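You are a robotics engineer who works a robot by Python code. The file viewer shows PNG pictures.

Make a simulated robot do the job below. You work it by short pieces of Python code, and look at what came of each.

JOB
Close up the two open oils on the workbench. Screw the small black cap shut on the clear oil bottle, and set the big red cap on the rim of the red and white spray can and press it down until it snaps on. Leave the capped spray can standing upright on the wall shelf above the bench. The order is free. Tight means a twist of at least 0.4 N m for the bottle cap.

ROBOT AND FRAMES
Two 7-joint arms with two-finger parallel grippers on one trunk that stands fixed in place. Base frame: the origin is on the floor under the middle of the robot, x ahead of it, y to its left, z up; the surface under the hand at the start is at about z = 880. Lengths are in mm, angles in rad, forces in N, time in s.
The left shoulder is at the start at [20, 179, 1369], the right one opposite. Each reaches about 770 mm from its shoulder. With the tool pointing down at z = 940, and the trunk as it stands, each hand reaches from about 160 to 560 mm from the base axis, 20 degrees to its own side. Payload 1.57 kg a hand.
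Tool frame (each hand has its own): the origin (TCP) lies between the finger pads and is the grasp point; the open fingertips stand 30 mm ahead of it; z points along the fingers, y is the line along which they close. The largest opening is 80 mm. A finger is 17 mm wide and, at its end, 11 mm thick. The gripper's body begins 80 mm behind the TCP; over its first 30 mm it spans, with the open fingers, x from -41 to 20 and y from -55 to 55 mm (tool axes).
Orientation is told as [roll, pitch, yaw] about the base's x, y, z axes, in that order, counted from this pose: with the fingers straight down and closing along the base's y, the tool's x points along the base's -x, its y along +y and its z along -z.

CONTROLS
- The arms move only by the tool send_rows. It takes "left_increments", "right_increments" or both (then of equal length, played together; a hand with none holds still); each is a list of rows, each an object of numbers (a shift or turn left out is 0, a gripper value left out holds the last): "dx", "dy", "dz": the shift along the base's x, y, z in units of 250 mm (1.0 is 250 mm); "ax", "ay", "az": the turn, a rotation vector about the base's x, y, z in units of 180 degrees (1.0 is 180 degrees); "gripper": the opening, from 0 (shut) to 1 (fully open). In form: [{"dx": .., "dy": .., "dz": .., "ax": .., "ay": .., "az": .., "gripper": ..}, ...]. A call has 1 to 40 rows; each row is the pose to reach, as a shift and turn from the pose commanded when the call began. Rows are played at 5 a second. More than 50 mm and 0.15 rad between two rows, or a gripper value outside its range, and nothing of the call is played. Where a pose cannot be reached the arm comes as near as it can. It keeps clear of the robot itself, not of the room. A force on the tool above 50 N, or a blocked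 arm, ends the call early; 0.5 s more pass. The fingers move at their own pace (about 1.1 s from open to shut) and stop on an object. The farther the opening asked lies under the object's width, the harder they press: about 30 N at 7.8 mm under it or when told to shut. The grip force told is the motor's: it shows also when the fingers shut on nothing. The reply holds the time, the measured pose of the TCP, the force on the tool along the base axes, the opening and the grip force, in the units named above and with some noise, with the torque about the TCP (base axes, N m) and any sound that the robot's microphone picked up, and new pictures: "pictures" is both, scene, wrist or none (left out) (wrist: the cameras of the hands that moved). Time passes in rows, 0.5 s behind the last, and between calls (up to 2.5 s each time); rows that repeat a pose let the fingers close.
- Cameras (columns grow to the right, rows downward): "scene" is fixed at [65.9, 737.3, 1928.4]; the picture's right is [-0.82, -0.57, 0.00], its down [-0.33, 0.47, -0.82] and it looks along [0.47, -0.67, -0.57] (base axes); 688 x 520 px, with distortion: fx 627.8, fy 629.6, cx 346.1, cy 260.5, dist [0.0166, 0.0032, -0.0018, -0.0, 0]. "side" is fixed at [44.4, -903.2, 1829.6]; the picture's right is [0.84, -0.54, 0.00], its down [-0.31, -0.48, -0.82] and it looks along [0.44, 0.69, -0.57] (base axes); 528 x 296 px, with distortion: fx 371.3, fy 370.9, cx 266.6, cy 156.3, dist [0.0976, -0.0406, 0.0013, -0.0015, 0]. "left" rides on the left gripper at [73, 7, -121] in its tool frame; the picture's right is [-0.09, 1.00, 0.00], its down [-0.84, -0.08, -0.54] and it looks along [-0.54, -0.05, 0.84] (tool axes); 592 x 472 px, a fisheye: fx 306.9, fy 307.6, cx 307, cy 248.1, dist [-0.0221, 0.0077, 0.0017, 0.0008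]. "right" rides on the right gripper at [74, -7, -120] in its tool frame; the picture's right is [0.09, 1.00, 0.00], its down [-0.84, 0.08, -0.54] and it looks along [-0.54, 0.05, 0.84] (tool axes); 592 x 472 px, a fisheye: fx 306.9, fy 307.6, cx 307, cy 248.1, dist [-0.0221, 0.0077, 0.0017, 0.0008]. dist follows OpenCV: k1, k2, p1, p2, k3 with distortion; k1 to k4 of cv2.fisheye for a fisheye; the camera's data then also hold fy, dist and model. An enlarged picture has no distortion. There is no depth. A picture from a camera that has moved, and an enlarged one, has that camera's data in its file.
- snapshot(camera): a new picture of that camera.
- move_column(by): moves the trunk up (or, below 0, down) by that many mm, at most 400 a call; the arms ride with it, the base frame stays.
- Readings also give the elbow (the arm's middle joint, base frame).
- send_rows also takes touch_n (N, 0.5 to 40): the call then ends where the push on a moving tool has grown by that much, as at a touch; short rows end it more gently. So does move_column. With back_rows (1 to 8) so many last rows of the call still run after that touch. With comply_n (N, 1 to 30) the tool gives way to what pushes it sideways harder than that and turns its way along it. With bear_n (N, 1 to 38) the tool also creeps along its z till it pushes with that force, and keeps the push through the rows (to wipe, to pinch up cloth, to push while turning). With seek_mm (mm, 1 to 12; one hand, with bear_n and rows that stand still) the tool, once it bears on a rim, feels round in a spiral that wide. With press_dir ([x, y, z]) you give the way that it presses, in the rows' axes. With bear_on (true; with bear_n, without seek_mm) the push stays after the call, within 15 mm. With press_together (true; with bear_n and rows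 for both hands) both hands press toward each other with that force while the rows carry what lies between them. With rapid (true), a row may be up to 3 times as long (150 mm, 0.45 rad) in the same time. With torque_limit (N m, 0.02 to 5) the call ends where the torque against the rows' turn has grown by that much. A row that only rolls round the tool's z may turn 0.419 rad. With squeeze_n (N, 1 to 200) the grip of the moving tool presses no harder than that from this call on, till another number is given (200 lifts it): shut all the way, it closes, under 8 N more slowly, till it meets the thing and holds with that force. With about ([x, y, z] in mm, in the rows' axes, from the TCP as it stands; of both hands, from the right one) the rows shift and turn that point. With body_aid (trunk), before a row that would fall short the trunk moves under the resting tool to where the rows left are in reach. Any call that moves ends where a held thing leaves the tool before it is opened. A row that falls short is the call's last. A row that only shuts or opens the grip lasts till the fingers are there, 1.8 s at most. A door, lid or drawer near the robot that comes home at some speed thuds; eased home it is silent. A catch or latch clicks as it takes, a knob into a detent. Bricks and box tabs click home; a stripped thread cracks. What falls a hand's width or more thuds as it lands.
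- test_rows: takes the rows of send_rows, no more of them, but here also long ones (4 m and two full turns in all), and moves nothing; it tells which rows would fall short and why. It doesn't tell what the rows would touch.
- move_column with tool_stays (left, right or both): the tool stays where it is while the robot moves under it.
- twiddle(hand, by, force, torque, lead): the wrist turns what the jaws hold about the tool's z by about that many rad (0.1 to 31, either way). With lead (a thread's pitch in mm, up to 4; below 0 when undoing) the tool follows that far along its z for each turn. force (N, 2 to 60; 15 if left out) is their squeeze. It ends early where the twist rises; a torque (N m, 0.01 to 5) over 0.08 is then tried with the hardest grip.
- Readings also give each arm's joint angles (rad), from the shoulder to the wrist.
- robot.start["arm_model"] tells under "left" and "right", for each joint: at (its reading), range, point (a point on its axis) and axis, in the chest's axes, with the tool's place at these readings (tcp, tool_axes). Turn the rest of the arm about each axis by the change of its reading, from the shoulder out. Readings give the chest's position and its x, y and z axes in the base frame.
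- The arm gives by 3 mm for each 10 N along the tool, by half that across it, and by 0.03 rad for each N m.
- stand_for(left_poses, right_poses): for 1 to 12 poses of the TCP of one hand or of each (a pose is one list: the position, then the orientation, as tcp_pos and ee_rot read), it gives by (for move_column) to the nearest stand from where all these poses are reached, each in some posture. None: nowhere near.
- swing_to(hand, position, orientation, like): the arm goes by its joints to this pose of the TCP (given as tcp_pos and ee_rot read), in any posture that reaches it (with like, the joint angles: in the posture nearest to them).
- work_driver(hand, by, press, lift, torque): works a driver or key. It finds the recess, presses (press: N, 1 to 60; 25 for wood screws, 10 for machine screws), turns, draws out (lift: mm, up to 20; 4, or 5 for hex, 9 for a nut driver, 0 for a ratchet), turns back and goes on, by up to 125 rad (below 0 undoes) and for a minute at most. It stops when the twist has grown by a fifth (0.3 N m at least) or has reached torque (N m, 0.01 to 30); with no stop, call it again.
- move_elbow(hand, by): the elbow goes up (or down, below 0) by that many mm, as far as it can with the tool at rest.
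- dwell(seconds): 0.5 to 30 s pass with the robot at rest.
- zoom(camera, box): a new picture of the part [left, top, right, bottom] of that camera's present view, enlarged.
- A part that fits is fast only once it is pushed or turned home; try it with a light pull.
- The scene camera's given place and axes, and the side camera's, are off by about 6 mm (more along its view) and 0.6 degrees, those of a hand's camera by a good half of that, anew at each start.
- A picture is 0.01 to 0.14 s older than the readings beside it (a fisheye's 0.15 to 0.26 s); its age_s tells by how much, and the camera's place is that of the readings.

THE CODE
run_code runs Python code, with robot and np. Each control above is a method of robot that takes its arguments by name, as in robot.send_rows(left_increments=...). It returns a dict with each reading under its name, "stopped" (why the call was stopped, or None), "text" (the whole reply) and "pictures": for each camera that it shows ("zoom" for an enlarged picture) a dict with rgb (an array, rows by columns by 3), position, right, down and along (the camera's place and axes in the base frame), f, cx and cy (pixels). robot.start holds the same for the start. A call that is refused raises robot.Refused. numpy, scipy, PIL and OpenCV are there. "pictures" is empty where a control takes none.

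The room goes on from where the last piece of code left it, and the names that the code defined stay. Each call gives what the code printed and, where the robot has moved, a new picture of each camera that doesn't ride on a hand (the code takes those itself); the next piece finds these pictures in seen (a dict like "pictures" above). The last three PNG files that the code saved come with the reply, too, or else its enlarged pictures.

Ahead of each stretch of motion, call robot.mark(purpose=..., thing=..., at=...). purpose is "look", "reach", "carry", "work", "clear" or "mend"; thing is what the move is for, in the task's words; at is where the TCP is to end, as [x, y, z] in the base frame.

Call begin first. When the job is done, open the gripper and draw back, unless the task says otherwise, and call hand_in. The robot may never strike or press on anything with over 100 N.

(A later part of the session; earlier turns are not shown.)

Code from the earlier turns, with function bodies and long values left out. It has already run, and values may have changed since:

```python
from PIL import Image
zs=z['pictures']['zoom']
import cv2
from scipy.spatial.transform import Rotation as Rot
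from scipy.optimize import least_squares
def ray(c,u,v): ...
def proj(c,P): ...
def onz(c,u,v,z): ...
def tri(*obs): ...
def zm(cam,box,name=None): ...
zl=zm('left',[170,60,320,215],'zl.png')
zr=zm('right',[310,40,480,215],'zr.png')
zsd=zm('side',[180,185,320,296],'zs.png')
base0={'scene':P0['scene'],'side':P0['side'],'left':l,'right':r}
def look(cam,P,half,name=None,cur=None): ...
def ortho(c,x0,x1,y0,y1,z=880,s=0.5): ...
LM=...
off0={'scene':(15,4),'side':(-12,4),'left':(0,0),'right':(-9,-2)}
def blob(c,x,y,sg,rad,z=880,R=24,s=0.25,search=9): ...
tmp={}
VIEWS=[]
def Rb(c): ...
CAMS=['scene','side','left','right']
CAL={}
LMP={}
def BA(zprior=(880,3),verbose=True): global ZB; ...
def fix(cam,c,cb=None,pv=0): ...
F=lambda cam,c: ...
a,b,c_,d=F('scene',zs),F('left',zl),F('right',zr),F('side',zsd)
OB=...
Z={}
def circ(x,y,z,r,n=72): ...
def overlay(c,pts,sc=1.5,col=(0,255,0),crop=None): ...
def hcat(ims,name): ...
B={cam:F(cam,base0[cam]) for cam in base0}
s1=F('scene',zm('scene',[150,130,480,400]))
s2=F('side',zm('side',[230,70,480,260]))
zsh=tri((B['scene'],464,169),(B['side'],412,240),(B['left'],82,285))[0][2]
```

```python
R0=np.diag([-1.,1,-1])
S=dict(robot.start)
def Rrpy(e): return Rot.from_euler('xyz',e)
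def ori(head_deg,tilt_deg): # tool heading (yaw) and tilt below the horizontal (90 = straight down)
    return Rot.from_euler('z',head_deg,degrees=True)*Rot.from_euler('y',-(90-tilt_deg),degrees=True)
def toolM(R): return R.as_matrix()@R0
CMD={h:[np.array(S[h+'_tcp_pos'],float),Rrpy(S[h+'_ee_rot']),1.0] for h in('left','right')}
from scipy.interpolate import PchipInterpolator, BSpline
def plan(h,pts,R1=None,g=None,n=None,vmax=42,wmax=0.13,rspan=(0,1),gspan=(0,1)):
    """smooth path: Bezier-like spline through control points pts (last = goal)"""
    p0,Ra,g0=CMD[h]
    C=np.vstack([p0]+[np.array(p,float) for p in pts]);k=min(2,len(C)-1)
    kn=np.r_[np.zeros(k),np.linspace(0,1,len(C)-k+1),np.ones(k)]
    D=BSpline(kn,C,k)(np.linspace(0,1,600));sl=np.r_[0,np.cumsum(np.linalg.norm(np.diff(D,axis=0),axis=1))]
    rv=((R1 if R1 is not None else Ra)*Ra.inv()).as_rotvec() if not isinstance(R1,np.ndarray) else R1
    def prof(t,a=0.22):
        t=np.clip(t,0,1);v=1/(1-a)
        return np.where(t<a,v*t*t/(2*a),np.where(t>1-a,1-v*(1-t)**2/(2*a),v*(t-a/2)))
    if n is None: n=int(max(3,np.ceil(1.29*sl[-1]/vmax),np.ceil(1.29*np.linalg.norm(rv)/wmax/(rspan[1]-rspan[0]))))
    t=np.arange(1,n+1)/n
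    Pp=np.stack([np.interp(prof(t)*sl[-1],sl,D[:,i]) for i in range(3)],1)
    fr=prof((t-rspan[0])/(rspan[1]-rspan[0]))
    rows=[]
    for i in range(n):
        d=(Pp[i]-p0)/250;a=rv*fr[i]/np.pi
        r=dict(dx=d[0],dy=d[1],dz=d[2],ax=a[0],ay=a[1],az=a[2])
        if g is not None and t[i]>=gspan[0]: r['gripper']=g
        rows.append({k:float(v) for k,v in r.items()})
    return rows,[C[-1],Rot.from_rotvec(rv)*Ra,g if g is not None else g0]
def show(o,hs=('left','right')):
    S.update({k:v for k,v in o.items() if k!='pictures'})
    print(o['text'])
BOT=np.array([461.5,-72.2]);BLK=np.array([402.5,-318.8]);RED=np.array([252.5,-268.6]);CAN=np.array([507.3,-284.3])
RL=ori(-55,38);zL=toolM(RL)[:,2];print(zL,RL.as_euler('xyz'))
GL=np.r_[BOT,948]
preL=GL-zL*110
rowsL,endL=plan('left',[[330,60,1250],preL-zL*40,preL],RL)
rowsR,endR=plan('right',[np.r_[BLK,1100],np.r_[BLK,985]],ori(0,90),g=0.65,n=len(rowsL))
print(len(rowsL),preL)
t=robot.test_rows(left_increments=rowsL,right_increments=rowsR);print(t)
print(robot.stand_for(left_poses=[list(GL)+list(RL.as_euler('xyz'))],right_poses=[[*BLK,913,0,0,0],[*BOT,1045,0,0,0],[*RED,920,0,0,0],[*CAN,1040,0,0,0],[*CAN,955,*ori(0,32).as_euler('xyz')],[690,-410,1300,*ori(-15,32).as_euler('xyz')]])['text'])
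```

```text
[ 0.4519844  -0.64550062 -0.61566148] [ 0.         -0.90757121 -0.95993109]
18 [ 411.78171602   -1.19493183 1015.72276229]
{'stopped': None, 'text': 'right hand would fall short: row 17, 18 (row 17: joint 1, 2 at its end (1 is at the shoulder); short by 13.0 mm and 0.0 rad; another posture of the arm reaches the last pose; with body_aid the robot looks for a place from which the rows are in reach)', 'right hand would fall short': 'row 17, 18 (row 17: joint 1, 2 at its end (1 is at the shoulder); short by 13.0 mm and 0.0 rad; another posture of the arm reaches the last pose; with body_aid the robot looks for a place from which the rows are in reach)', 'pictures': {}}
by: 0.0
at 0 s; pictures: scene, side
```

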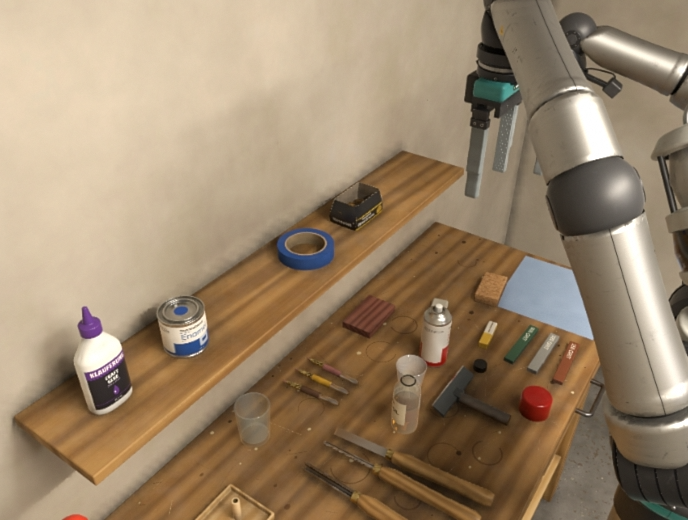

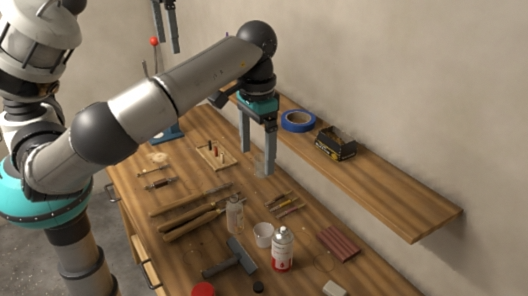

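```python
AM=robot.start['arm_model']
def FK(h,q,chest=None,full=False):
    m=AM[h];R=np.eye(3);t=np.zeros(3);pts=[]
    ch=np.array(S['chest position'] if chest is None else chest,float)
    for i in range(7):
        ax=np.array(m['axis'][i]);ax=ax/np.linalg.norm(ax);p=np.array(m['point'][i])
        pts.append(R@p+t+ch)
        Ri=cv2.Rodrigues(ax*(q[i]-m['at'][i]))[0]
        t=R@(p-Ri@p)+t;R=R@Ri
    P=R@np.array(m['tcp'])+t+ch;M=R@np.array(m['tool_axes']).T
    return (P,M,np.array(pts)) if full else (P,M)
def IK(h,P,R,q0,w=0.02,chest=None,wm=0.0):
    rg=np.array(AM[h]['range']);Mt=toolM(R);q0=np.clip(np.array(q0,float),rg[:,0]+1e-3,rg[:,1]-1e-3);mid=rg.mean(1);hw=(rg[:,1]-rg[:,0])/2
    def f(q):
        p,M=FK(h,q,chest)
        return np.r_[(p-P)/100,Rot.from_matrix(M@Mt.T).as_rotvec()*3,w*(q-q0),wm*((q-mid)/hw)**4]
    s=least_squares(f,q0,bounds=(rg[:,0],rg[:,1]))
    return s.x,np.linalg.norm(s.fun[:3])*100,np.linalg.norm(s.fun[3:6])/3
np.set_printoptions(suppress=True,precision=3,linewidth=160)
q=[0.8,0.6,0,1.2,0,0.8,0]
tg=[('blk hi',[*BLK,1000],ori(0,90)),('blk',[*BLK,913],ori(0,90)),('bot',[*BOT,1060],ori(0,90)),('red',[*RED,920],ori(0,90)),('can top',[*CAN,1085],ori(0,90)),('can top',[*CAN,1040],ori(0,90)),('can side',[*CAN,955],ori(0,32)),('mid',[500,-350,1330],ori(-10,32)),('shelf',[690,-410,1300],ori(-15,32))]
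for q in ([0.8,0.6,0,1.2,0,0.8,0],[1.2,0.8,-0.8,1.2,2.4,-1.0,0.2],[1.2,0.8,0.8,1.2,2.4,-1.0,0.2]):
    print()
    for n,P,R in tg:
        q,e,er=IK('right',np.array(P),R,q,w=0.005,wm=0.05)
        print(n,q,round(e,1),round(er,3),FK('right',q,full=True)[2][3].round())
print()
for q in ([0.8,0.6,0,1.2,0,0.8,0],S['left_joint angles'],[1.2,0.5,-0.8,1.2,2.4,-1.0,0.2]):
  for P in (preL,GL):
    q,e,er=IK('left',P,RL,q,w=0.005,wm=0.05);print(q,round(e,1),FK('left',q,full=True)[2][3].round())
```

```text
blk hi [ 1.031  1.065 -1.37   1.564  1.311 -1.296  0.509] 0.0 0.0 [ 165. -420. 1290.]
blk [ 0.843  0.921 -1.32   1.327  1.222 -1.142  0.426] 0.0 0.0 [ 173. -394. 1243.]
bot [ 1.408  0.436 -1.666  1.401  1.451 -1.386  0.983] 0.0 0.0 [ 292. -276. 1323.]
red [ 0.58   1.211 -1.347  2.021  0.916 -1.105  0.931] 0.0 0.0 [  96. -442. 1266.]
can top [ 1.426  0.75  -1.587  1.125  1.524 -1.422  0.379] 0.0 0.0 [ 250. -356. 1336.]
can top [ 1.314  0.712 -1.54   1.053  1.469 -1.356  0.349] 0.0 0.0 [ 251. -348. 1310.]
can side [ 0.13   0.659 -0.44   1.515  0.052 -0.471  0.728] 0.0 0.0 [  76. -348. 1138.]
mid [ 1.143  1.327 -0.824  2.036  0.878 -1.216  0.862] 0.0 0.0 [ 110. -456. 1350.]
shelf [ 1.407  0.71  -0.963  0.859  0.798 -0.893  0.385] 0.0 0.0 [ 256. -351. 1347.]

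blk hi [ 1.075  1.069 -1.432  1.564  1.331 -1.274  0.515] 0.0 0.0 [ 167. -420. 1295.]
blk [ 0.848  0.922 -1.328  1.327  1.225 -1.139  0.428] 0.0 0.0 [ 173. -394. 1244.]
bot [ 1.408  0.436 -1.666  1.401  1.451 -1.386  0.983] 0.0 0.0 [ 292. -276. 1323.]
red [ 0.58   1.211 -1.347  2.021  0.916 -1.105  0.931] 0.0 0.0 [  96. -442. 1266.]
can top [ 1.426  0.75  -1.587  1.125  1.524 -1.422  0.379] 0.0 0.0 [ 250. -356. 1336.]
can top [ 1.314  0.712 -1.54   1.053  1.469 -1.356  0.349] 0.0 0.0 [ 251. -348. 1310.]
can side [ 0.13   0.659 -0.44   1.515  0.052 -0.471  0.728] 0.0 0.0 [  76. -348. 1138.]
mid [ 1.143  1.327 -0.824  2.036  0.878 -1.216  0.862] 0.0 0.0 [ 110. -456. 1350.]
shelf [ 1.407  0.71  -0.963  0.859  0.798 -0.893  0.385] 0.0 0.0 [ 256. -351. 1347.]

blk hi [ 1.018  1.064 -1.351  1.564  1.305 -1.303  0.507] 0.0 0.0 [ 164. -420. 1288.]
blk [ 0.841  0.921 -1.318  1.327  1.221 -1.143  0.426] 0.0 0.0 [ 172. -394. 1243.]
bot [ 1.408  0.436 -1.665  1.401  1.451 -1.386  0.983] 0.0 0.0 [ 292. -276. 1323.]
red [ 0.58   1.211 -1.347  2.021  0.916 -1.105  0.931] 0.0 0.0 [  96. -442. 1266.]
can top [ 1.426  0.75  -1.587  1.125  1.524 -1.422  0.379] 0.0 0.0 [ 250. -356. 1336.]
can top [ 1.314  0.712 -1.54   1.053  1.469 -1.356  0.349] 0.0 0.0 [ 251. -348. 1310.]
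can side [ 0.13   0.659 -0.44   1.515  0.052 -0.471  0.728] 0.0 0.0 [  76. -348. 1138.]
mid [ 1.143  1.327 -0.824  2.036  0.878 -1.216  0.862] 0.0 0.0 [ 110. -456. 1350.]
shelf [ 1.407  0.71  -0.963  0.859  0.798 -0.893  0.385] 0.0 0.0 [ 256. -351. 1347.]

[ 0.062  0.131 -0.265  1.886 -2.446  1.172  2.473] 0.1 [  65.  211. 1083.]
[ 0.285  0.063 -0.509  1.379 -2.434  0.82   2.465] 0.1 [ 126.  184. 1097.]
[ 0.708  0.752 -1.296  1.886  0.679 -0.541  0.259] 0.0 [ 176.  359. 1199.]
[ 0.648  0.371 -1.216  1.379  0.791 -0.461 -0.053] 0.0 [ 197.  261. 1152.]
[ 0.458  0.662 -0.965  1.886  0.771 -0.691 -0.032] 0.0 [ 142.  340. 1158.]
[ 0.586  0.346 -1.112  1.379  0.803 -0.509 -0.155] 0.0 [ 187.  255. 1141.]
at 0 s; pictures: none, as the robot has not moved
```

```python
qa=np.array(S['right_joint angles'])
for zt in (1000,):
    qb,e,_=IK('right',np.r_[BLK,zt],ori(0,90),[1.03,1.065,-1.37,1.56,1.31,-1.3,0.5],w=0.005,wm=0.05)
    print(qb)
    for s in np.linspace(0,1,11):
        P,M,pts=FK('right',qa+(qb-qa)*s,full=True);print(round(s,1),P.round(),M[:,2].round(2),'el',pts[3].round(),'wr',pts[5].round())
rowsL2,_=plan('left',[[330,60,1250],preL-zL*40,preL,GL],RL,rspan=(0,0.8))
print(robot.test_rows(left_increments=rowsL2)['text'])
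q=np.array(S['left_joint angles'])
for r_ in rowsL2:
    P=CMD['left'][0]+250*np.array([r_['dx'],r_['dy'],r_['dz']]);R=Rot.from_rotvec(np.pi*np.array([r_['ax'],r_['ay'],r_['az']]))*CMD['left'][1]
    q,e,_=IK('left',P,R,q,w=0.05,wm=0.02);print(P.round(),q,round(e,1),FK('left',q,full=True)[2][3].round())
```

```text
[ 1.076  1.069 -1.434  1.564  1.332 -1.273  0.515]
0.0 [ 362. -378. 1421.] [ 0. -0. -1.] el [ 105. -395. 1548.] wr [ 362. -378. 1631.]
0.1 [ 341. -441. 1391.] [ 0.03 -0.   -1.  ] el [  76. -419. 1527.] wr [ 335. -441. 1601.]
0.2 [ 320. -489. 1348.] [ 0.04  0.01 -1.  ] el [  53. -439. 1499.] wr [ 312. -491. 1558.]
0.3 [ 303. -518. 1293.] [ 0.03  0.04 -1.  ] el [  39. -455. 1465.] wr [ 297. -526. 1503.]
0.4 [ 295. -528. 1233.] [ 0.01  0.07 -1.  ] el [  34. -465. 1429.] wr [ 293. -542. 1443.]
0.5 [ 297. -519. 1173.] [-0.01  0.1  -1.  ] el [  39. -470. 1393.] wr [ 299. -540. 1382.]
0.6 [ 308. -494. 1118.] [-0.04  0.12 -0.99] el [  52. -469. 1360.] wr [ 316. -519. 1326.]
0.7 [ 327. -458. 1072.] [-0.05  0.12 -0.99] el [  74. -464. 1332.] wr [ 338. -483. 1280.]
0.8 [ 351. -413. 1037.] [-0.06  0.1  -0.99] el [ 101. -453. 1311.] wr [ 363. -434. 1245.]
0.9 [ 377. -366. 1013.] [-0.04  0.06 -1.  ] el [ 133. -439. 1298.] wr [ 385. -378. 1222.]
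1.0 [ 402. -319. 1000.] [ 0.  0. -1.] el [ 167. -420. 1295.] wr [ 402. -319. 1210.]
every row is in reach
[ 339.   -6. 1544.] [ 2.643  0.022 -2.022  0.878  2.634 -1.984  0.83 ] 0.0 [ 170.  161. 1620.]
[ 339.   -3. 1531.] [ 2.637  0.098 -1.965  1.023  2.584 -1.903  0.864] 0.0 [ 171.  182. 1621.]
[ 338.    1. 1510.] [ 2.625  0.201 -1.911  1.223  2.522 -1.784  0.897] 0.0 [ 172.  212. 1618.]
[ 338.    8. 1479.] [ 2.599  0.32  -1.865  1.453  2.438 -1.639  0.926] 0.0 [ 174.  246. 1610.]
[ 337.   15. 1441.] [ 2.554  0.44  -1.837  1.687  2.332 -1.488  0.956] 0.0 [ 179.  279. 1595.]
[ 337.   23. 1401.] [ 2.498  0.546 -1.829  1.894  2.207 -1.347  0.983] 0.0 [ 184.  308. 1576.]
[ 338.   30. 1361.] [ 2.433  0.638 -1.842  2.072  2.057 -1.218  1.008] 0.0 [ 189.  331. 1555.]
[ 339.   36. 1320.] [ 2.356  0.719 -1.875  2.222  1.873 -1.099  1.036] 0.0 [ 194.  351. 1531.]
[ 341.   41. 1280.] [ 2.258  0.79  -1.924  2.34   1.646 -0.997  1.066] 0.1 [ 199.  368. 1504.]
[ 345.   44. 1239.] [ 2.13   0.853 -1.977  2.416  1.381 -0.915  1.091] 0.1 [ 205.  382. 1472.]
[ 350.   46. 1199.] [ 1.968  0.904 -2.02   2.442  1.102 -0.842  1.093] 0.1 [ 209.  393. 1436.]
[ 358.   44. 1159.] [ 1.786  0.933 -2.042  2.41   0.841 -0.758  1.074] 0.1 [ 212.  399. 1399.]
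[ 369.   38. 1120.] [ 1.604  0.929 -2.034  2.322  0.618 -0.652  1.048] 0.0 [ 215.  398. 1364.]
[ 382.   30. 1082.] [ 1.431  0.902 -1.999  2.197  0.435 -0.538  1.029] 0.0 [ 217.  392. 1330.]
[ 395.   20. 1045.] [ 1.277  0.845 -1.945  2.048  0.302 -0.439  1.021] 0.0 [ 221.  380. 1299.]
[ 412.   -1. 1016.] [ 1.176  0.741 -1.894  1.887  0.239 -0.378  1.02 ] 0.0 [ 232.  356. 1272.]
[430. -27. 992.] [ 1.118  0.62  -1.865  1.726  0.226 -0.339  1.019] 0.0 [ 244.  327. 1252.]
[444. -47. 972.] [ 1.083  0.521 -1.854  1.585  0.229 -0.302  1.015] 0.0 [ 251.  301. 1238.]
[454. -61. 959.] [ 1.061  0.447 -1.85   1.475  0.236 -0.267  1.009] 0.0 [ 256.  281. 1229.]
[460. -69. 951.] [ 1.048  0.401 -1.849  1.404  0.243 -0.243  1.004] 0.0 [ 258.  268. 1224.]
[462. -72. 948.] [ 1.043  0.385 -1.848  1.379  0.249 -0.234  0.998] 0.0 [ 258.  264. 1222.]
at 0 s; pictures: scene, side
```

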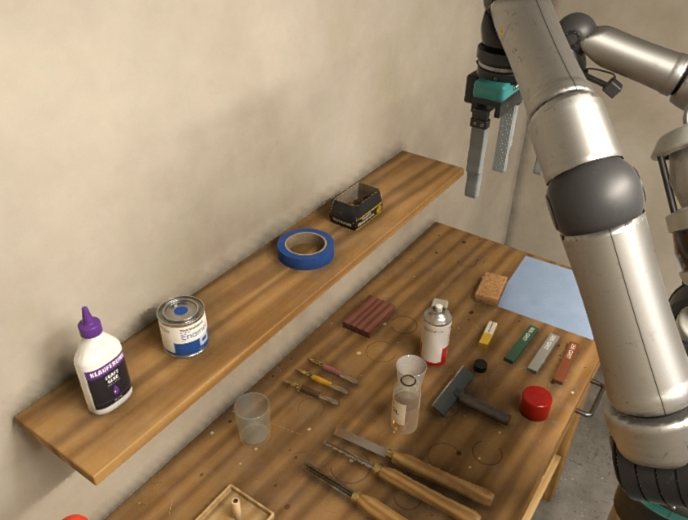

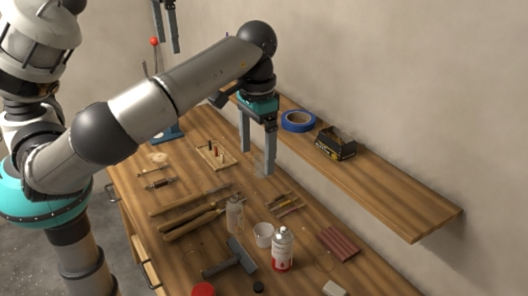

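```python
robot.mark(purpose='reach',thing='small black cap',at=[*BLK,1005])
o=robot.swing_to(hand='right',position=[*BLK,1005],orientation=[0,0,0],like=[float(x) for x in qb]);show(o)
CMD['right'][0]=np.r_[BLK,1005];CMD['right'][1]=ori(0,90)
def addview(cam,skip='',name='a.png'):
    cb=robot.snapshot(camera=cam)['pictures'][cam];cf=fix(cam,cb);o={};ims=[]
    for k,(x,y,sg,rad) in LM.items():
        if k in skip: continue
        P=LMP[k];u,v=proj(cf,P)[0];H,W=cb['rgb'].shape[:2]
        if (P-cf['position'])@cf['along']<0 or not(12<u<W-12 and 12<v<H-12): continue
        c=look(cam,P,45,cur=cf);cz=fix(cam,c,cb)
        p,sc,im=blob(cz,P[0],P[1],sg,rad,z=ZB,search=6)
        uv=proj(cz,p)[0]
        im=cv2.resize(im,(96,96),interpolation=cv2.INTER_AREA);cv2.putText(im,k,(2,14),0,0.5,(0,255,0));ims.append(im)
        print(k,(p-P)[:2].round(1),round(sc,1))
        if sc>8: o[k]=ray(c,*uv)[1]
    V=dict(cam=cam,c=cb,obs=o);VIEWS.append(V)
    if ims:
        row=np.hstack(ims);W=max(row.shape[1],592)
        Image.fromarray(np.vstack([np.pad(i,((0,0),(0,W-i.shape[1]),(0,0))) for i in (cb['rgb'],row)])).save(name)
    else: Image.fromarray(cb['rgb']).save(name)
    return V
V1=addview('right')
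```

```text
time: 3.8
left_tcp_pos: [339.4, -7.4, 1548.4]
left_ee_rot: [-0.002, -0.003, 0.0]
left_wrist_force: [-0.5, -0.4, -0.1]
left_ft_torque: [-0.02, 0.0, -0.01]
left_finger_gap: 79.9
left_grasp_force: 0.1
left_joint angles: [2.656, -0.019, -2.084, 0.813, 2.684, -2.014, 0.799]
left_elbow: [167.1, 149.0, 1619.0]
right_tcp_pos: [401.8, -318.0, 1006.1]
right_ee_rot: [0.0, 0.002, 0.0]
right_wrist_force: [-0.1, 0.3, 0.4]
right_ft_torque: [-0.01, -0.05, 0.0]
right_finger_gap: 80.2
right_grasp_force: 0.2
right_joint angles: [1.051, 1.07, -1.377, 1.574, 1.321, -1.309, 0.513]
right_elbow: [166.4, -421.5, 1291.0]
trunk travel left (down, up): [-422.0, 148.0]
chest position: [-0.4, 0.7, 1368.2]
chest axes: [[1.0, 0.0, 0.0001], [0.0, 1.0, 0.0], [-0.0001, 0.0, 1.0]]
A [-4.9 -5.7] 30.8
B [ 1.1 -1.6] 34.3
C [ 1.7 -1.9] 14.8
D [ 2.  -2.2] 22.7
E [ 1.9 -2. ] 26.7
F [ 1.9 -1.1] 21.6
H [ 1.7 -0.9] 22.7
I [ 1.7 -0.7] 13.0
at 4 s; pictures: scene, side, a.png
```

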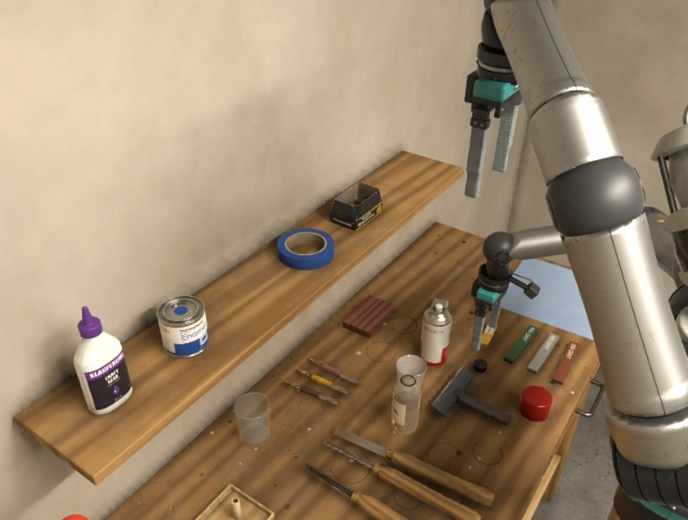

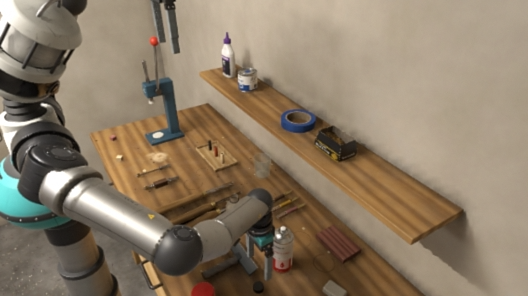

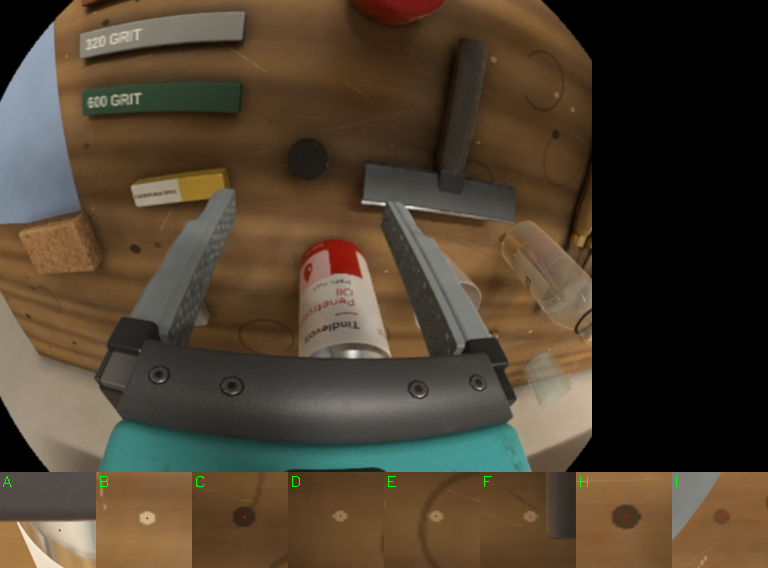

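```python
V1['obs'].pop('A');BA()
def wz(cam,P,half,V=None):
    cb=robot.snapshot(camera=cam)['pictures'][cam] if cam in('left','right') else base0[cam]
    c=look(cam,P,half,cur=fix(cam,cb));o=fix(cam,c,cb,V['pv'] if V else 0);o['raw']=(cam,c,cb);return o
def refix(c,V=None):
    cam,c0,cb=c['raw'];o=fix(cam,c0,cb,V['pv'] if V else 0);o['raw']=c['raw'];return o
cblk=wz('right',np.r_[BLK,890],30,V1)
def tips(h,gap=None):
    p=np.array(S[h+'_tcp_pos']);M=toolM(Rrpy(S[h+'_ee_rot']));g=(S[h+'_finger_gap'] if gap is None else gap)/2
    out=[]
    for s in(-1,1):
        for x in np.linspace(-8.5,8.5,6): out.append([x,s*g,30])
        for y in np.linspace(0,11,5): out.append([8.5,s*(g+y),30])
        for z in np.linspace(-30,30,13): out+=[[8.5,s*g,z],[-8.5,s*g,z]]
    return p+np.array(out)@M.T
cf=wz('right',np.array(S['right_tcp_pos'])-[0,0,15],62)
Image.fromarray(overlay(cf,[tips('right')],sc=2)).save('b.png')
Image.fromarray(overlay(cblk,[circ(*BLK,ZB+16,15.7),circ(*BLK,ZB,15.7)],sc=1.3)).save('a.png')
hcat([overlay(wz(cam,np.array(S['right_tcp_pos'])-[0,0,15],62),[tips('right')],sc=1.5 if cam=='scene' else 2.5,crop=40) for cam in('scene','side')],'c.png')
```

```text
scene [1.3 5.6 2. ] [ 0.01  0.46 -0.38] sd [2.5 1.9 2.3] [0.06 0.11 0.09]
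side [ 0.1 -1.6  5.4] [ 0.01  0.44 -0.37] sd [2.8 2.4 2.2] [0.09 0.13 0.11]
left [ 0.2 -0.5 -5.2] [-0.1   0.04  0.04] sd [1.5 1.6 1.8] [0.12 0.12 0.12]
right [-1.4  1.5  2.4] [-0.32 -0.04  0.45] sd [1.5 1.5 1.7] [0.08 0.1  0.12]
zb 879.0 1.6 lm sd [1.8 1.8] cost 13.7 175
{'A': [662.7, -199.3], 'B': [619.7, 52.7], 'C': [335.6, -73.2], 'D': [302.7, -55.6], 'E': [296.1, -85.5], 'F': [289.0, -170.3], 'G': [200.9, -370.3], 'H': [508.0, -495.4], 'I': [501.0, -465.8]}
at 4 s; pictures: b.png, a.png, c.png
```

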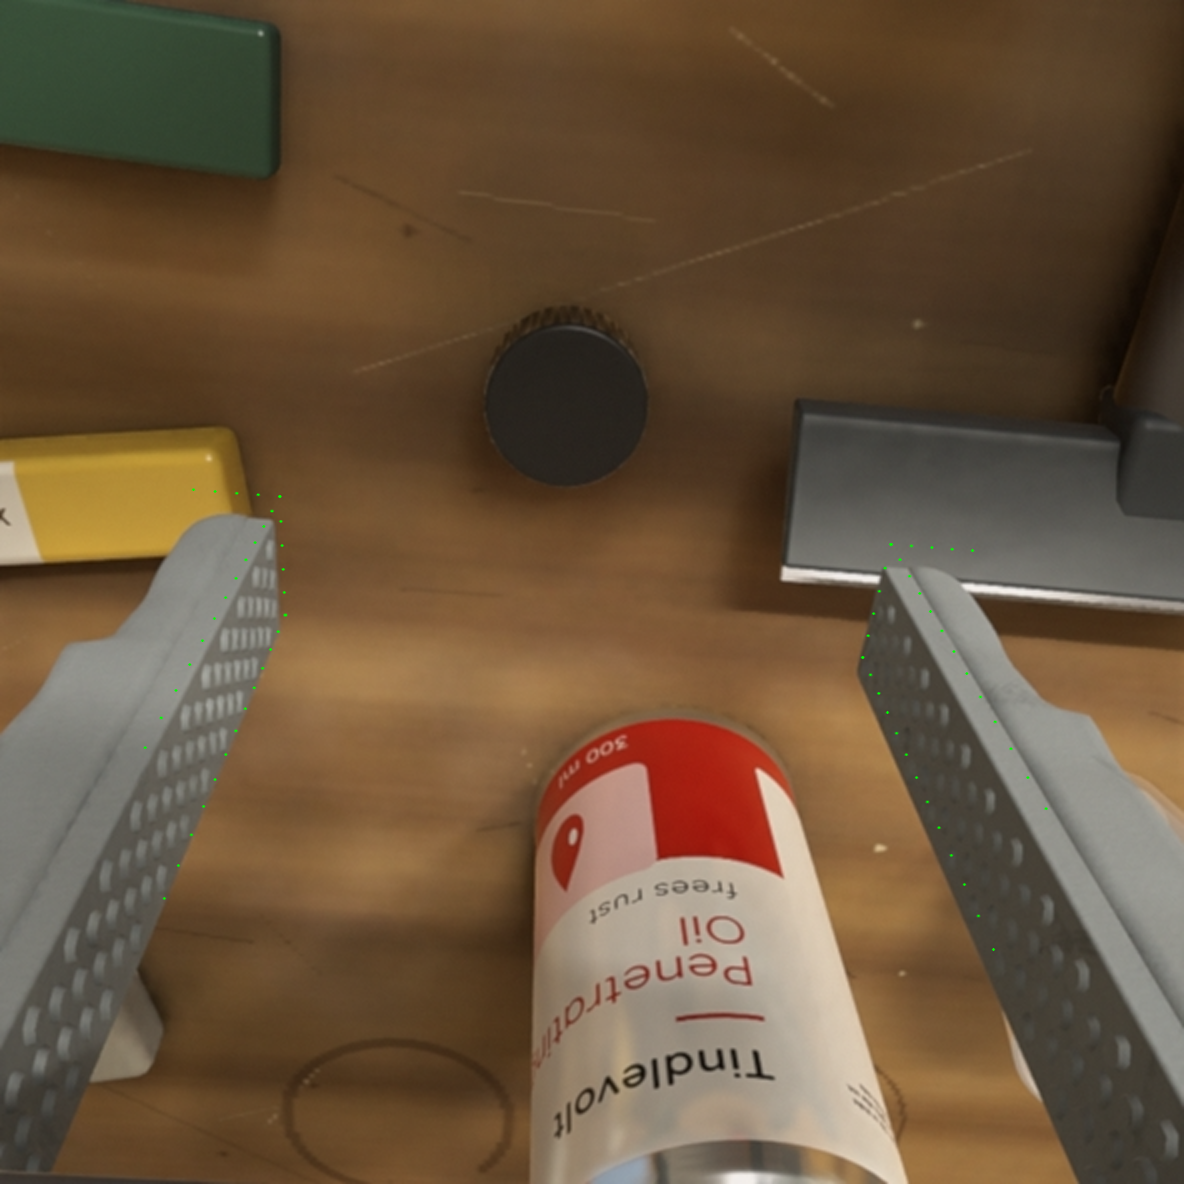

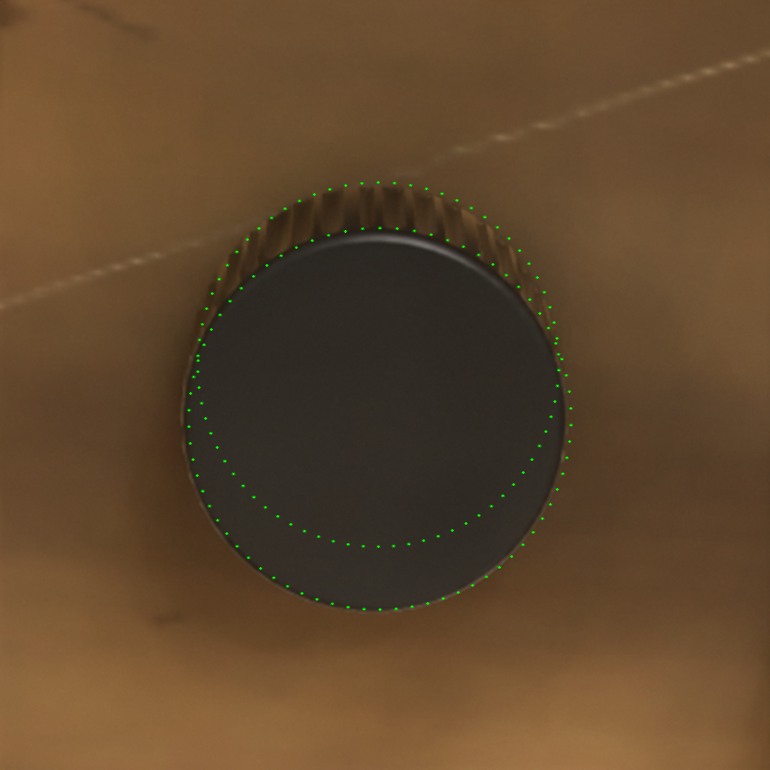

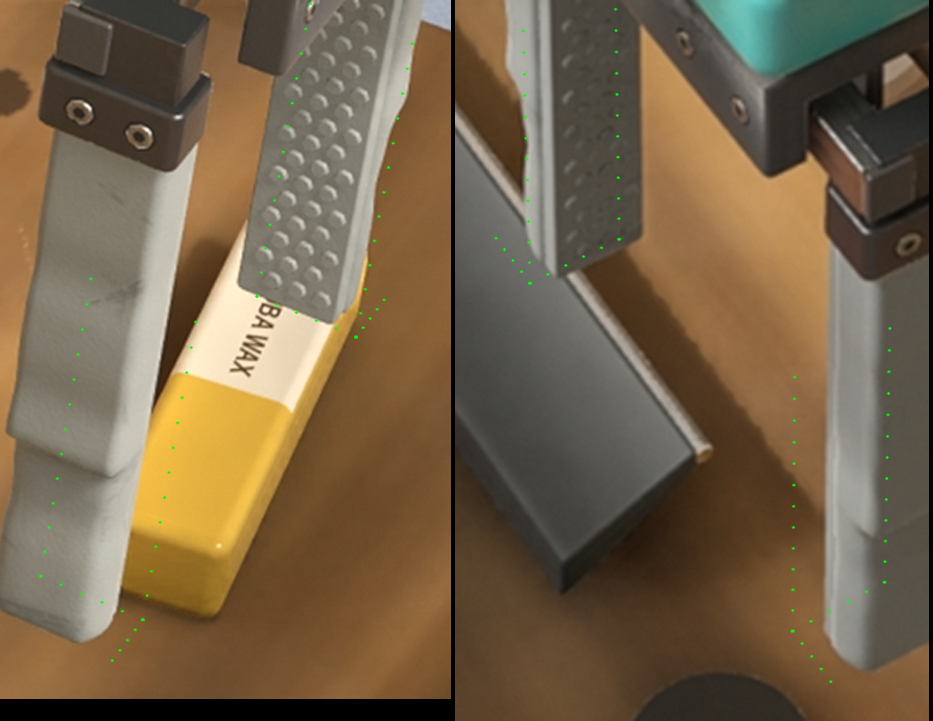

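```python
def tp(h,v):
    return np.array(S[h+'_tcp_pos'])+toolM(Rrpy(S[h+'_ee_rot']))@np.array(v,float)
def grid(im,step=50):
    im=im.copy()
    for x in range(0,im.shape[1],step):
        for y in range(0,im.shape[0],step): cv2.drawMarker(im,(x,y),(0,255,255),cv2.MARKER_CROSS,5)
    return im
f1=wz('scene',tp('right',[0,-40,25]),30)
f2=wz('side',tp('right',[0,40,25]),25)
f3=wz('scene',tp('left',[0,-40,25]),30)
f4=wz('side',tp('left',[0,40,25]),25)
f5=wz('left',tp('left',[0,0,15]),62)
Image.fromarray(np.hstack([f1['rgb'],f3['rgb']])).save('a.png')
Image.fromarray(np.hstack([f2['rgb'],f4['rgb']])).save('b.png')
Image.fromarray(overlay(f5,[tips('left')],sc=2)).save('c.png')
for f,h,s in((f1,'right',-1),(f2,'right',1),(f3,'left',-1),(f4,'left',1)):
    print(proj(f,[tp(h,[7.2,40*s,30]),tp(h,[-7.2,40*s,30])]).round().tolist())
```

```text
[[381.0, 302.0], [289.0, 264.0]]
[[232.0, 187.0], [298.0, 155.0]]
[[396.0, 316.0], [277.0, 281.0]]
[[220.0, 187.0], [304.0, 172.0]]
at 4 s; pictures: a.png, b.png, c.png
```

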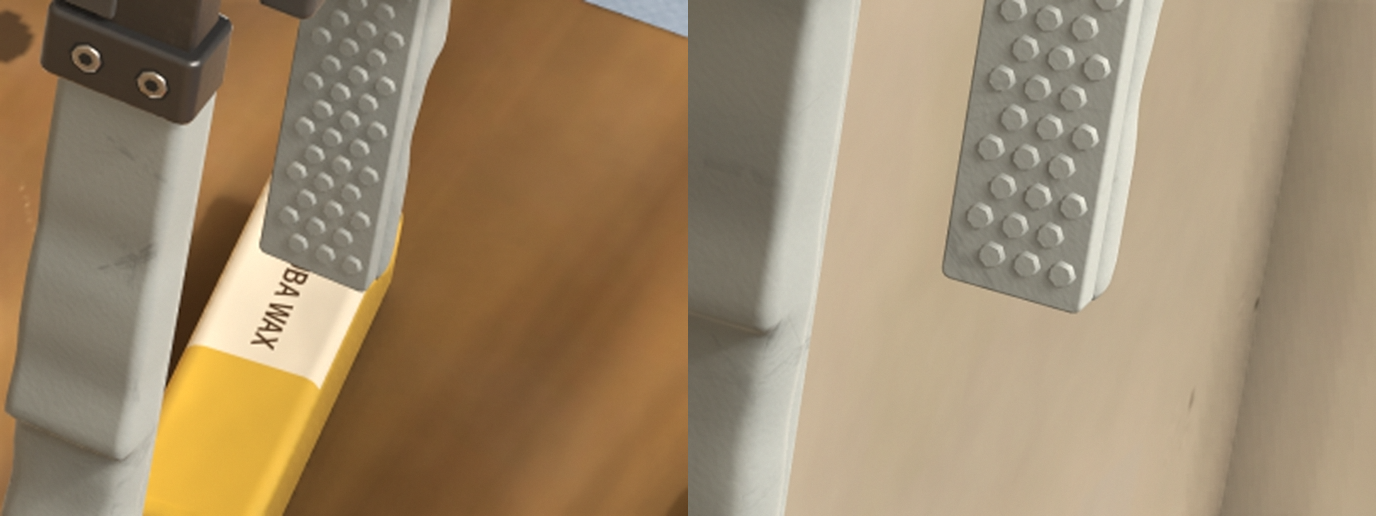

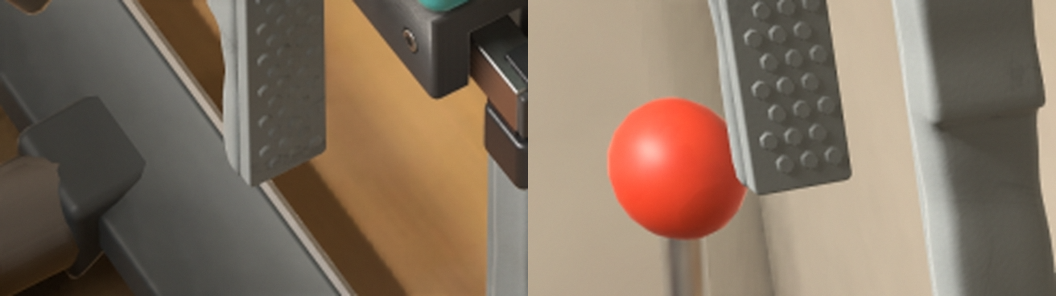

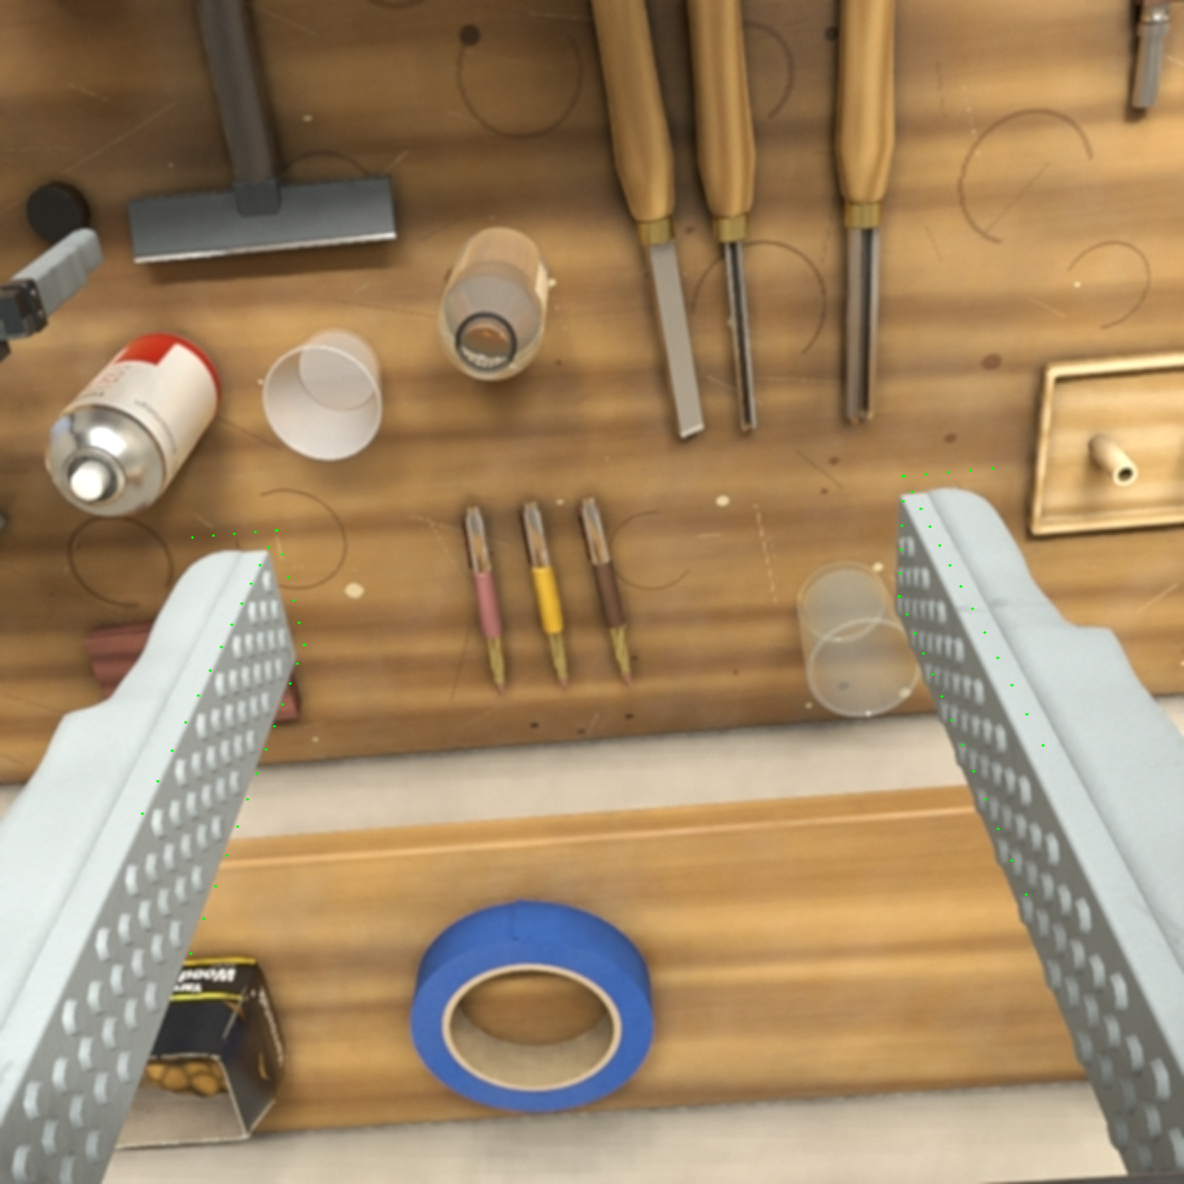

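```python
CP=[]
def addcp(f,h,s,uv,sig):
    cam,c0,cb=f['raw'];CP.append((cam,cb,ray(c0,*uv)[1],np.array(S[h+'_tcp_pos']),toolM(Rrpy(S[h+'_ee_rot'])),s,S[h+'_finger_gap']/2,sig))
mid=lambda a,b,sc=1,ox=0:((np.array(a)+b)/2-[ox,0]+.5)/sc-.5
addcp(f1,'right',-1,mid((364,292),(259,249)),0.7)
addcp(f3,'left',-1,mid((1077,313),(941,274),1,688),0.9)
addcp(f2,'right',1,mid((252,187),(326,151)),0.7)
addcp(f4,'left',1,mid((759,195),(852,179),1,528),0.9)
addcp(cf,'right',-1,mid((272,520),(279,626),2),0.3);addcp(cf,'right',1,mid((885,567),(857,672),2),0.3)
addcp(f5,'left',-1,mid((267,551),(295,660),2),0.3);addcp(f5,'left',1,mid((901,495),(896,606),2),0.3)
def BA(zprior=(880,3),verbose=True):
    global ZB
    names=list(LM);nv=len(VIEWS);n0=25+2*len(names)
    Rs=[Rb(V['c']) for V in VIEWS]
    def res(x):
        cal=x[:24].reshape(4,6);zb=x[24];lm=x[25:n0].reshape(-1,2);pv=x[n0:n0+6*nv].reshape(nv,6);fd=x[-2:]
        r=[]
        for i,cam in enumerate(CAMS):
            sp,sr=(np.array([4,4,7]),np.radians(0.45)) if i<2 else (np.array([2.,2,3.5]),np.radians(0.25))
            r+=list(cal[i,:3]/sp)+list(cal[i,3:]/sr)
        r.append((zb-zprior[0])/zprior[1]);r+=[(fd[0]-0.5)/0.5,fd[1]/0.8]
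        for vi,V in enumerate(VIEWS):
            i=CAMS.index(V['cam']);R=Rs[vi]
            r+=list(pv[vi,:3]/(0.4 if i>1 else 0.01))+list(pv[vi,3:]/(0.0015 if i>1 else 1e-5))
            o=V['c']['position']+R@(cal[i,:3]+pv[vi,:3]);dR=cv2.Rodrigues(R@(cal[i,3:]+pv[vi,3:]))[0]
            for k,d in V['obs'].items():
                P=np.r_[lm[names.index(k)],zb]-o;n=np.linalg.norm(P)
                r+=list((P/n-dR@d)*n/0.2)
        for cam,cb,d,p,M,s,g,sig in CP:
            i=CAMS.index(cam);R=Rb(cb);o=cb['position']+R@cal[i,:3];dR=cv2.Rodrigues(R@cal[i,3:])[0]
            P=p+M@np.array([0,s*(g+fd[0]),30+fd[1]])-o;n=np.linalg.norm(P);r+=list((P/n-dR@d)*n/sig)
        return np.array(r)
    x0=np.r_[np.zeros(24),880,np.array([LM[k][:2] for k in names],float).ravel(),np.zeros(6*nv+2)]
    s=least_squares(res,x0,x_scale='jac')
    cov=np.linalg.inv(s.jac.T@s.jac);sd=np.sqrt(np.diag(cov))
    for i,cam in enumerate(CAMS):
        CAL[cam]=s.x[6*i:6*i+6]
        if verbose: print(cam,CAL[cam][:3].round(1),np.degrees(CAL[cam][3:]).round(2),'sd',sd[6*i:6*i+3].round(1),np.degrees(sd[6*i+3:6*i+6]).round(2))
    ZB=s.x[24]
    for j,k in enumerate(names): LMP[k]=np.r_[s.x[25+2*j:27+2*j],ZB]
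    for vi,V in enumerate(VIEWS): V['pv']=s.x[n0+6*vi:][:6]
    if verbose:
        print('zb',ZB.round(1),sd[24].round(1),'lm sd',sd[25:27].round(1),'cost',s.cost.round(1),len(s.fun),'fd',s.x[-2:]);print({k:v[:2].round(1).tolist() for k,v in LMP.items()})
        print('cp res',s.fun[-3*len(CP):].reshape(-1,3).round(1).tolist());print('pv',[(V['pv']*[1,1,1,1e3,1e3,1e3]).round(1).tolist() for V in VIEWS[2:]])
BA()
a,b,c_,d=F('scene',zs),F('left',zl),F('right',zr),F('side',zsd)
cblk=refix(cblk,V1)
print('red top',tri((a,529,355),(b,152,135),(c_,180,158)))
print('black top',tri((a,360,255),(b,162,351),(c_,78,370),(d,286,268),(cblk,374.5/1.3,421.5/1.3)),onz(cblk,374.5/1.3,421.5/1.3,ZB+16))
print('nozzle',tri((a,235,78),(b,186,532),(c_,119,553),(d,353,117)))
print('bottle ring',tri((a,141,304),(b,453,436),(c_,394,509),(d,220,39)))
```

```text
scene [1.4 6.3 0.2] [ 0.01  0.57 -0.34] sd [1.6 1.2 1.5] [0.04 0.07 0.06]
side [-4.  -2.1  4.4] [ 0.    0.48 -0.28] sd [2.  1.7 1.2] [0.07 0.1  0.06]
left [ 1.2 -2.  -7.5] [-0.04 -0.01  0.14] sd [0.4 0.5 1. ] [0.1 0.1 0.1]
right [-0.8 -0.1 -0.3] [-0.2   0.01  0.53] sd [0.3 0.5 0.9] [0.08 0.09 0.09]
zb 880.5 0.9 lm sd [0.6 0.6] cost 18.8 201 fd [0.838 0.019]
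{'A': [658.7, -198.6], 'B': [616.3, 53.2], 'C': [332.1, -71.9], 'D': [299.3, -54.3], 'E': [292.7, -84.2], 'F': [285.4, -169.0], 'G': [197.1, -368.8], 'H': [503.6, -494.2], 'I': [496.7, -464.6]}
cp res [[-0.6, -0.1, -0.1], [0.6, 0.1, 0.1], [-1.2, 1.0, 0.2], [0.5, -0.1, 0.3], [0.6, -0.3, 0.3], [-0.5, 0.1, -0.2], [-0.4, 0.5, -0.4], [0.5, -0.6, 0.1]]
pv [[0.1, -0.0, -0.2, -0.2, 0.0, -0.0], [-0.1, 0.2, 0.3, -2.1, -1.2, 0.6], [0.2, -0.2, -0.3, 1.8, 1.4, 0.8]]
red top (array([ 249.3, -267.4,  921.2]), [2.1, 0.8, 1.3])
black top (array([ 399.3, -318. ,  894.9]), [0.7, 0.6, 0.9, 1.2, 0.4]) [ 398.552 -318.432  896.55 ]
nozzle (array([ 504.5, -284.3, 1039.1]), [1.6, 1.9, 2.0, 1.4])
bottle ring (array([ 459. ,  -71.4, 1012.8]), [0.6, 1.5, 0.6, 0.6])
at 4 s; pictures: none, as the robot has not moved
```

```python
BOT=np.array([459.0,-71.4]);BLK=np.array([398.6,-318.3]);RED=np.array([249.3,-267.5]);CAN=np.array([504.3,-284.0])
RL=ori(-55,30);zL=toolM(RL)[:,2]
GL=np.r_[BOT,960]-zL*10;preL=GL-zL*85
def row(h,P,R,g=None):
    d=(np.array(P)-CMD[h][0])/250;a=(R if isinstance(R,np.ndarray) else (R*CMD[h][1].inv()).as_rotvec())/np.pi
    r=dict(dx=d[0],dy=d[1],dz=d[2],ax=a[0],ay=a[1],az=a[2])
    if g is not None: r['gripper']=g
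    return {k:float(v) for k,v in r.items()}
Z_=lambda deg: np.array([0,0,np.radians(deg)])
Lr=[row('left',[335,40,1250],ori(-30,55)),row('left',preL,RL),row('left',GL,RL,0.68)]+[row('left',GL,RL)]*5
Rr=[row('right',[*BLK,913.5],Z_(40),0.4),row('right',[*BLK,1000],Z_(70)),row('right',[*BOT,1080],Z_(200)),row('right',[*BOT,1048],Z_(200))]+[row('right',[*BOT,1046],Z_(a_)) for a_ in(120,40,-40,-105)]
print(robot.test_rows(left_increments=Lr,right_increments=Rr)['text'])
c=wz('right',np.r_[BLK,890],90,V1)
im=ortho(c,BLK[0]-75,BLK[0]+75,BLK[1]-75,BLK[1]+75,z=890,s=0.25)
M=toolM(ori(40,90))
for s in(-1,1):
    q_=np.array([[8.5,s*24,0],[-8.5,s*24,0],[-8.5,s*37,0],[8.5,s*37,0]])@M.T
    cv2.polylines(im,[np.stack([(75-q_[:,1])*4,(75-q_[:,0])*4],1).astype(np.int32)],True,(0,255,0))
Image.fromarray(im).save('a.png')
```

```text
every row is in reach
at 4 s; pictures: scene, side, a.png
```

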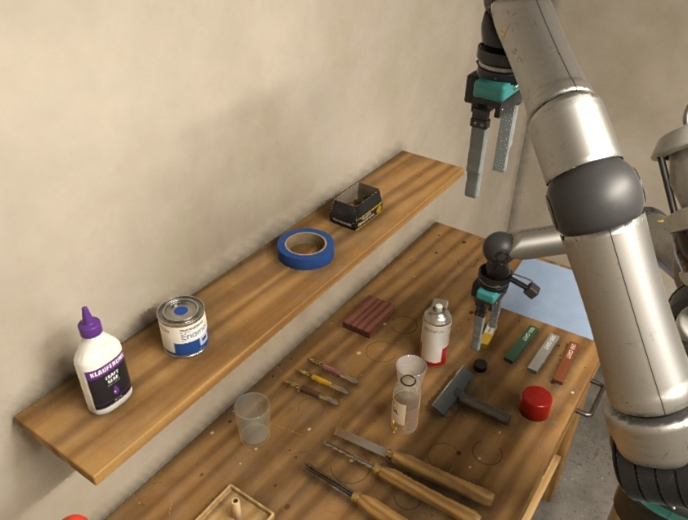

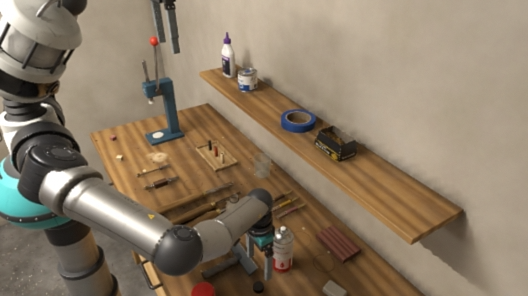

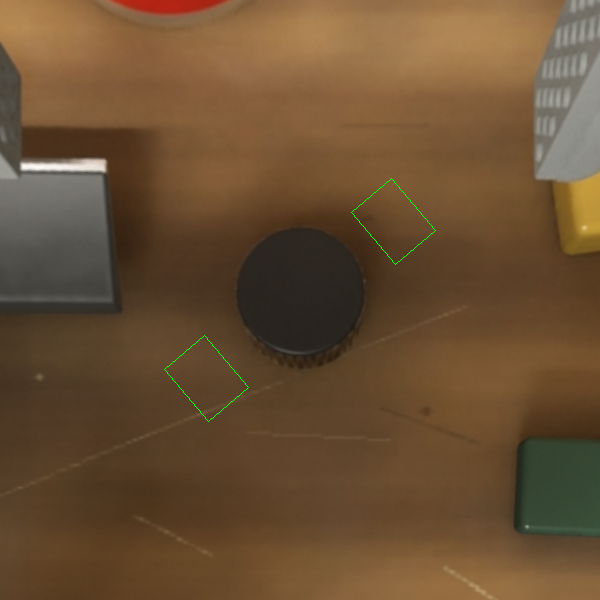

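```python
rowsL,endL=plan('left',[[335,55,1250],preL-zL*60,preL],RL,rspan=(0,0.85))
rowsR,endR=plan('right',[np.r_[BLK,960],np.r_[BLK,930]],ori(40,90),g=0.6,n=len(rowsL),rspan=(0,0.8))
print(len(rowsL),robot.test_rows(left_increments=rowsL,right_increments=rowsR)['text'])
robot.mark(purpose='reach',thing='clear oil bottle and small black cap',at=[float(v) for v in preL])
o=robot.send_rows(left_increments=rowsL,right_increments=rowsR);show(o)
CMD['left']=endL;CMD['right']=endR
print(preL,RL.as_euler('xyz'))
V2=addview('left',name='a.png');V3=addview('right',name='b.png')
```

```text
18 every row is in reach
time: 7.9
left_tcp_pos: [412.3, -6.3, 1007.2]
left_ee_rot: [-0.005, -1.041, -0.953]
left_wrist_force: [0.3, 0.5, 0.5]
left_ft_torque: [0.02, 0.0, 0.0]
left_finger_gap: 79.9
left_grasp_force: 0.1
left_joint angles: [1.038, 0.756, -1.827, 1.827, -0.267, -0.276, 1.398]
left_elbow: [211.9, 359.2, 1243.7]
right_tcp_pos: [398.4, -319.2, 930.5]
right_ee_rot: [0.003, -0.003, 0.695]
right_wrist_force: [0.1, 0.0, -0.8]
right_ft_torque: [0.0, -0.01, 0.02]
right_finger_gap: 48.0
right_grasp_force: 0.1
right_joint angles: [0.946, 0.977, -1.447, 1.41, 1.281, -1.126, -0.222]
right_elbow: [172.9, -403.8, 1262.9]
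left joints allow a turn about the tool's z of: [5.411, -4.014]
right joints allow a turn about the tool's z of: [3.316, -2.793]
trunk travel left (down, up): [-422.0, 148.0]
chest position: [-0.3, 0.8, 1368.1]
chest axes: [[1.0, 0.0, 0.0], [0.0, 1.0, 0.0], [0.0, 0.0, 1.0]]
[ 411.81    -4.006 1007.5  ] [ 0.    -1.047 -0.96 ]
A [-0.8  2.4] 36.5
B [-0.1  0.5] 40.0
C [ 0.9 -1. ] 15.6
D [ 0.7 -1.1] 26.1
E [ 0.7 -1.2] 30.2
F [ 0.9 -1.5] 24.9
G [ 7.3 -3.1] -1.4
H [0.8 3.3] 16.2
I [1.  2.9] 8.7
A [ 3.7 -0.4] 0.5
B [-2.8 -1.5] 3.9
C [-2.  -1.5] 15.3
D [-2.  -1.7] 24.8
E [-1.9 -1.5] 28.7
F [-5.7  2.3] 9.1
H [-1.3 -1.1] 20.3
I [-1.3 -1.1] 11.4
at 8 s; pictures: scene, side, a.png, b.png
```

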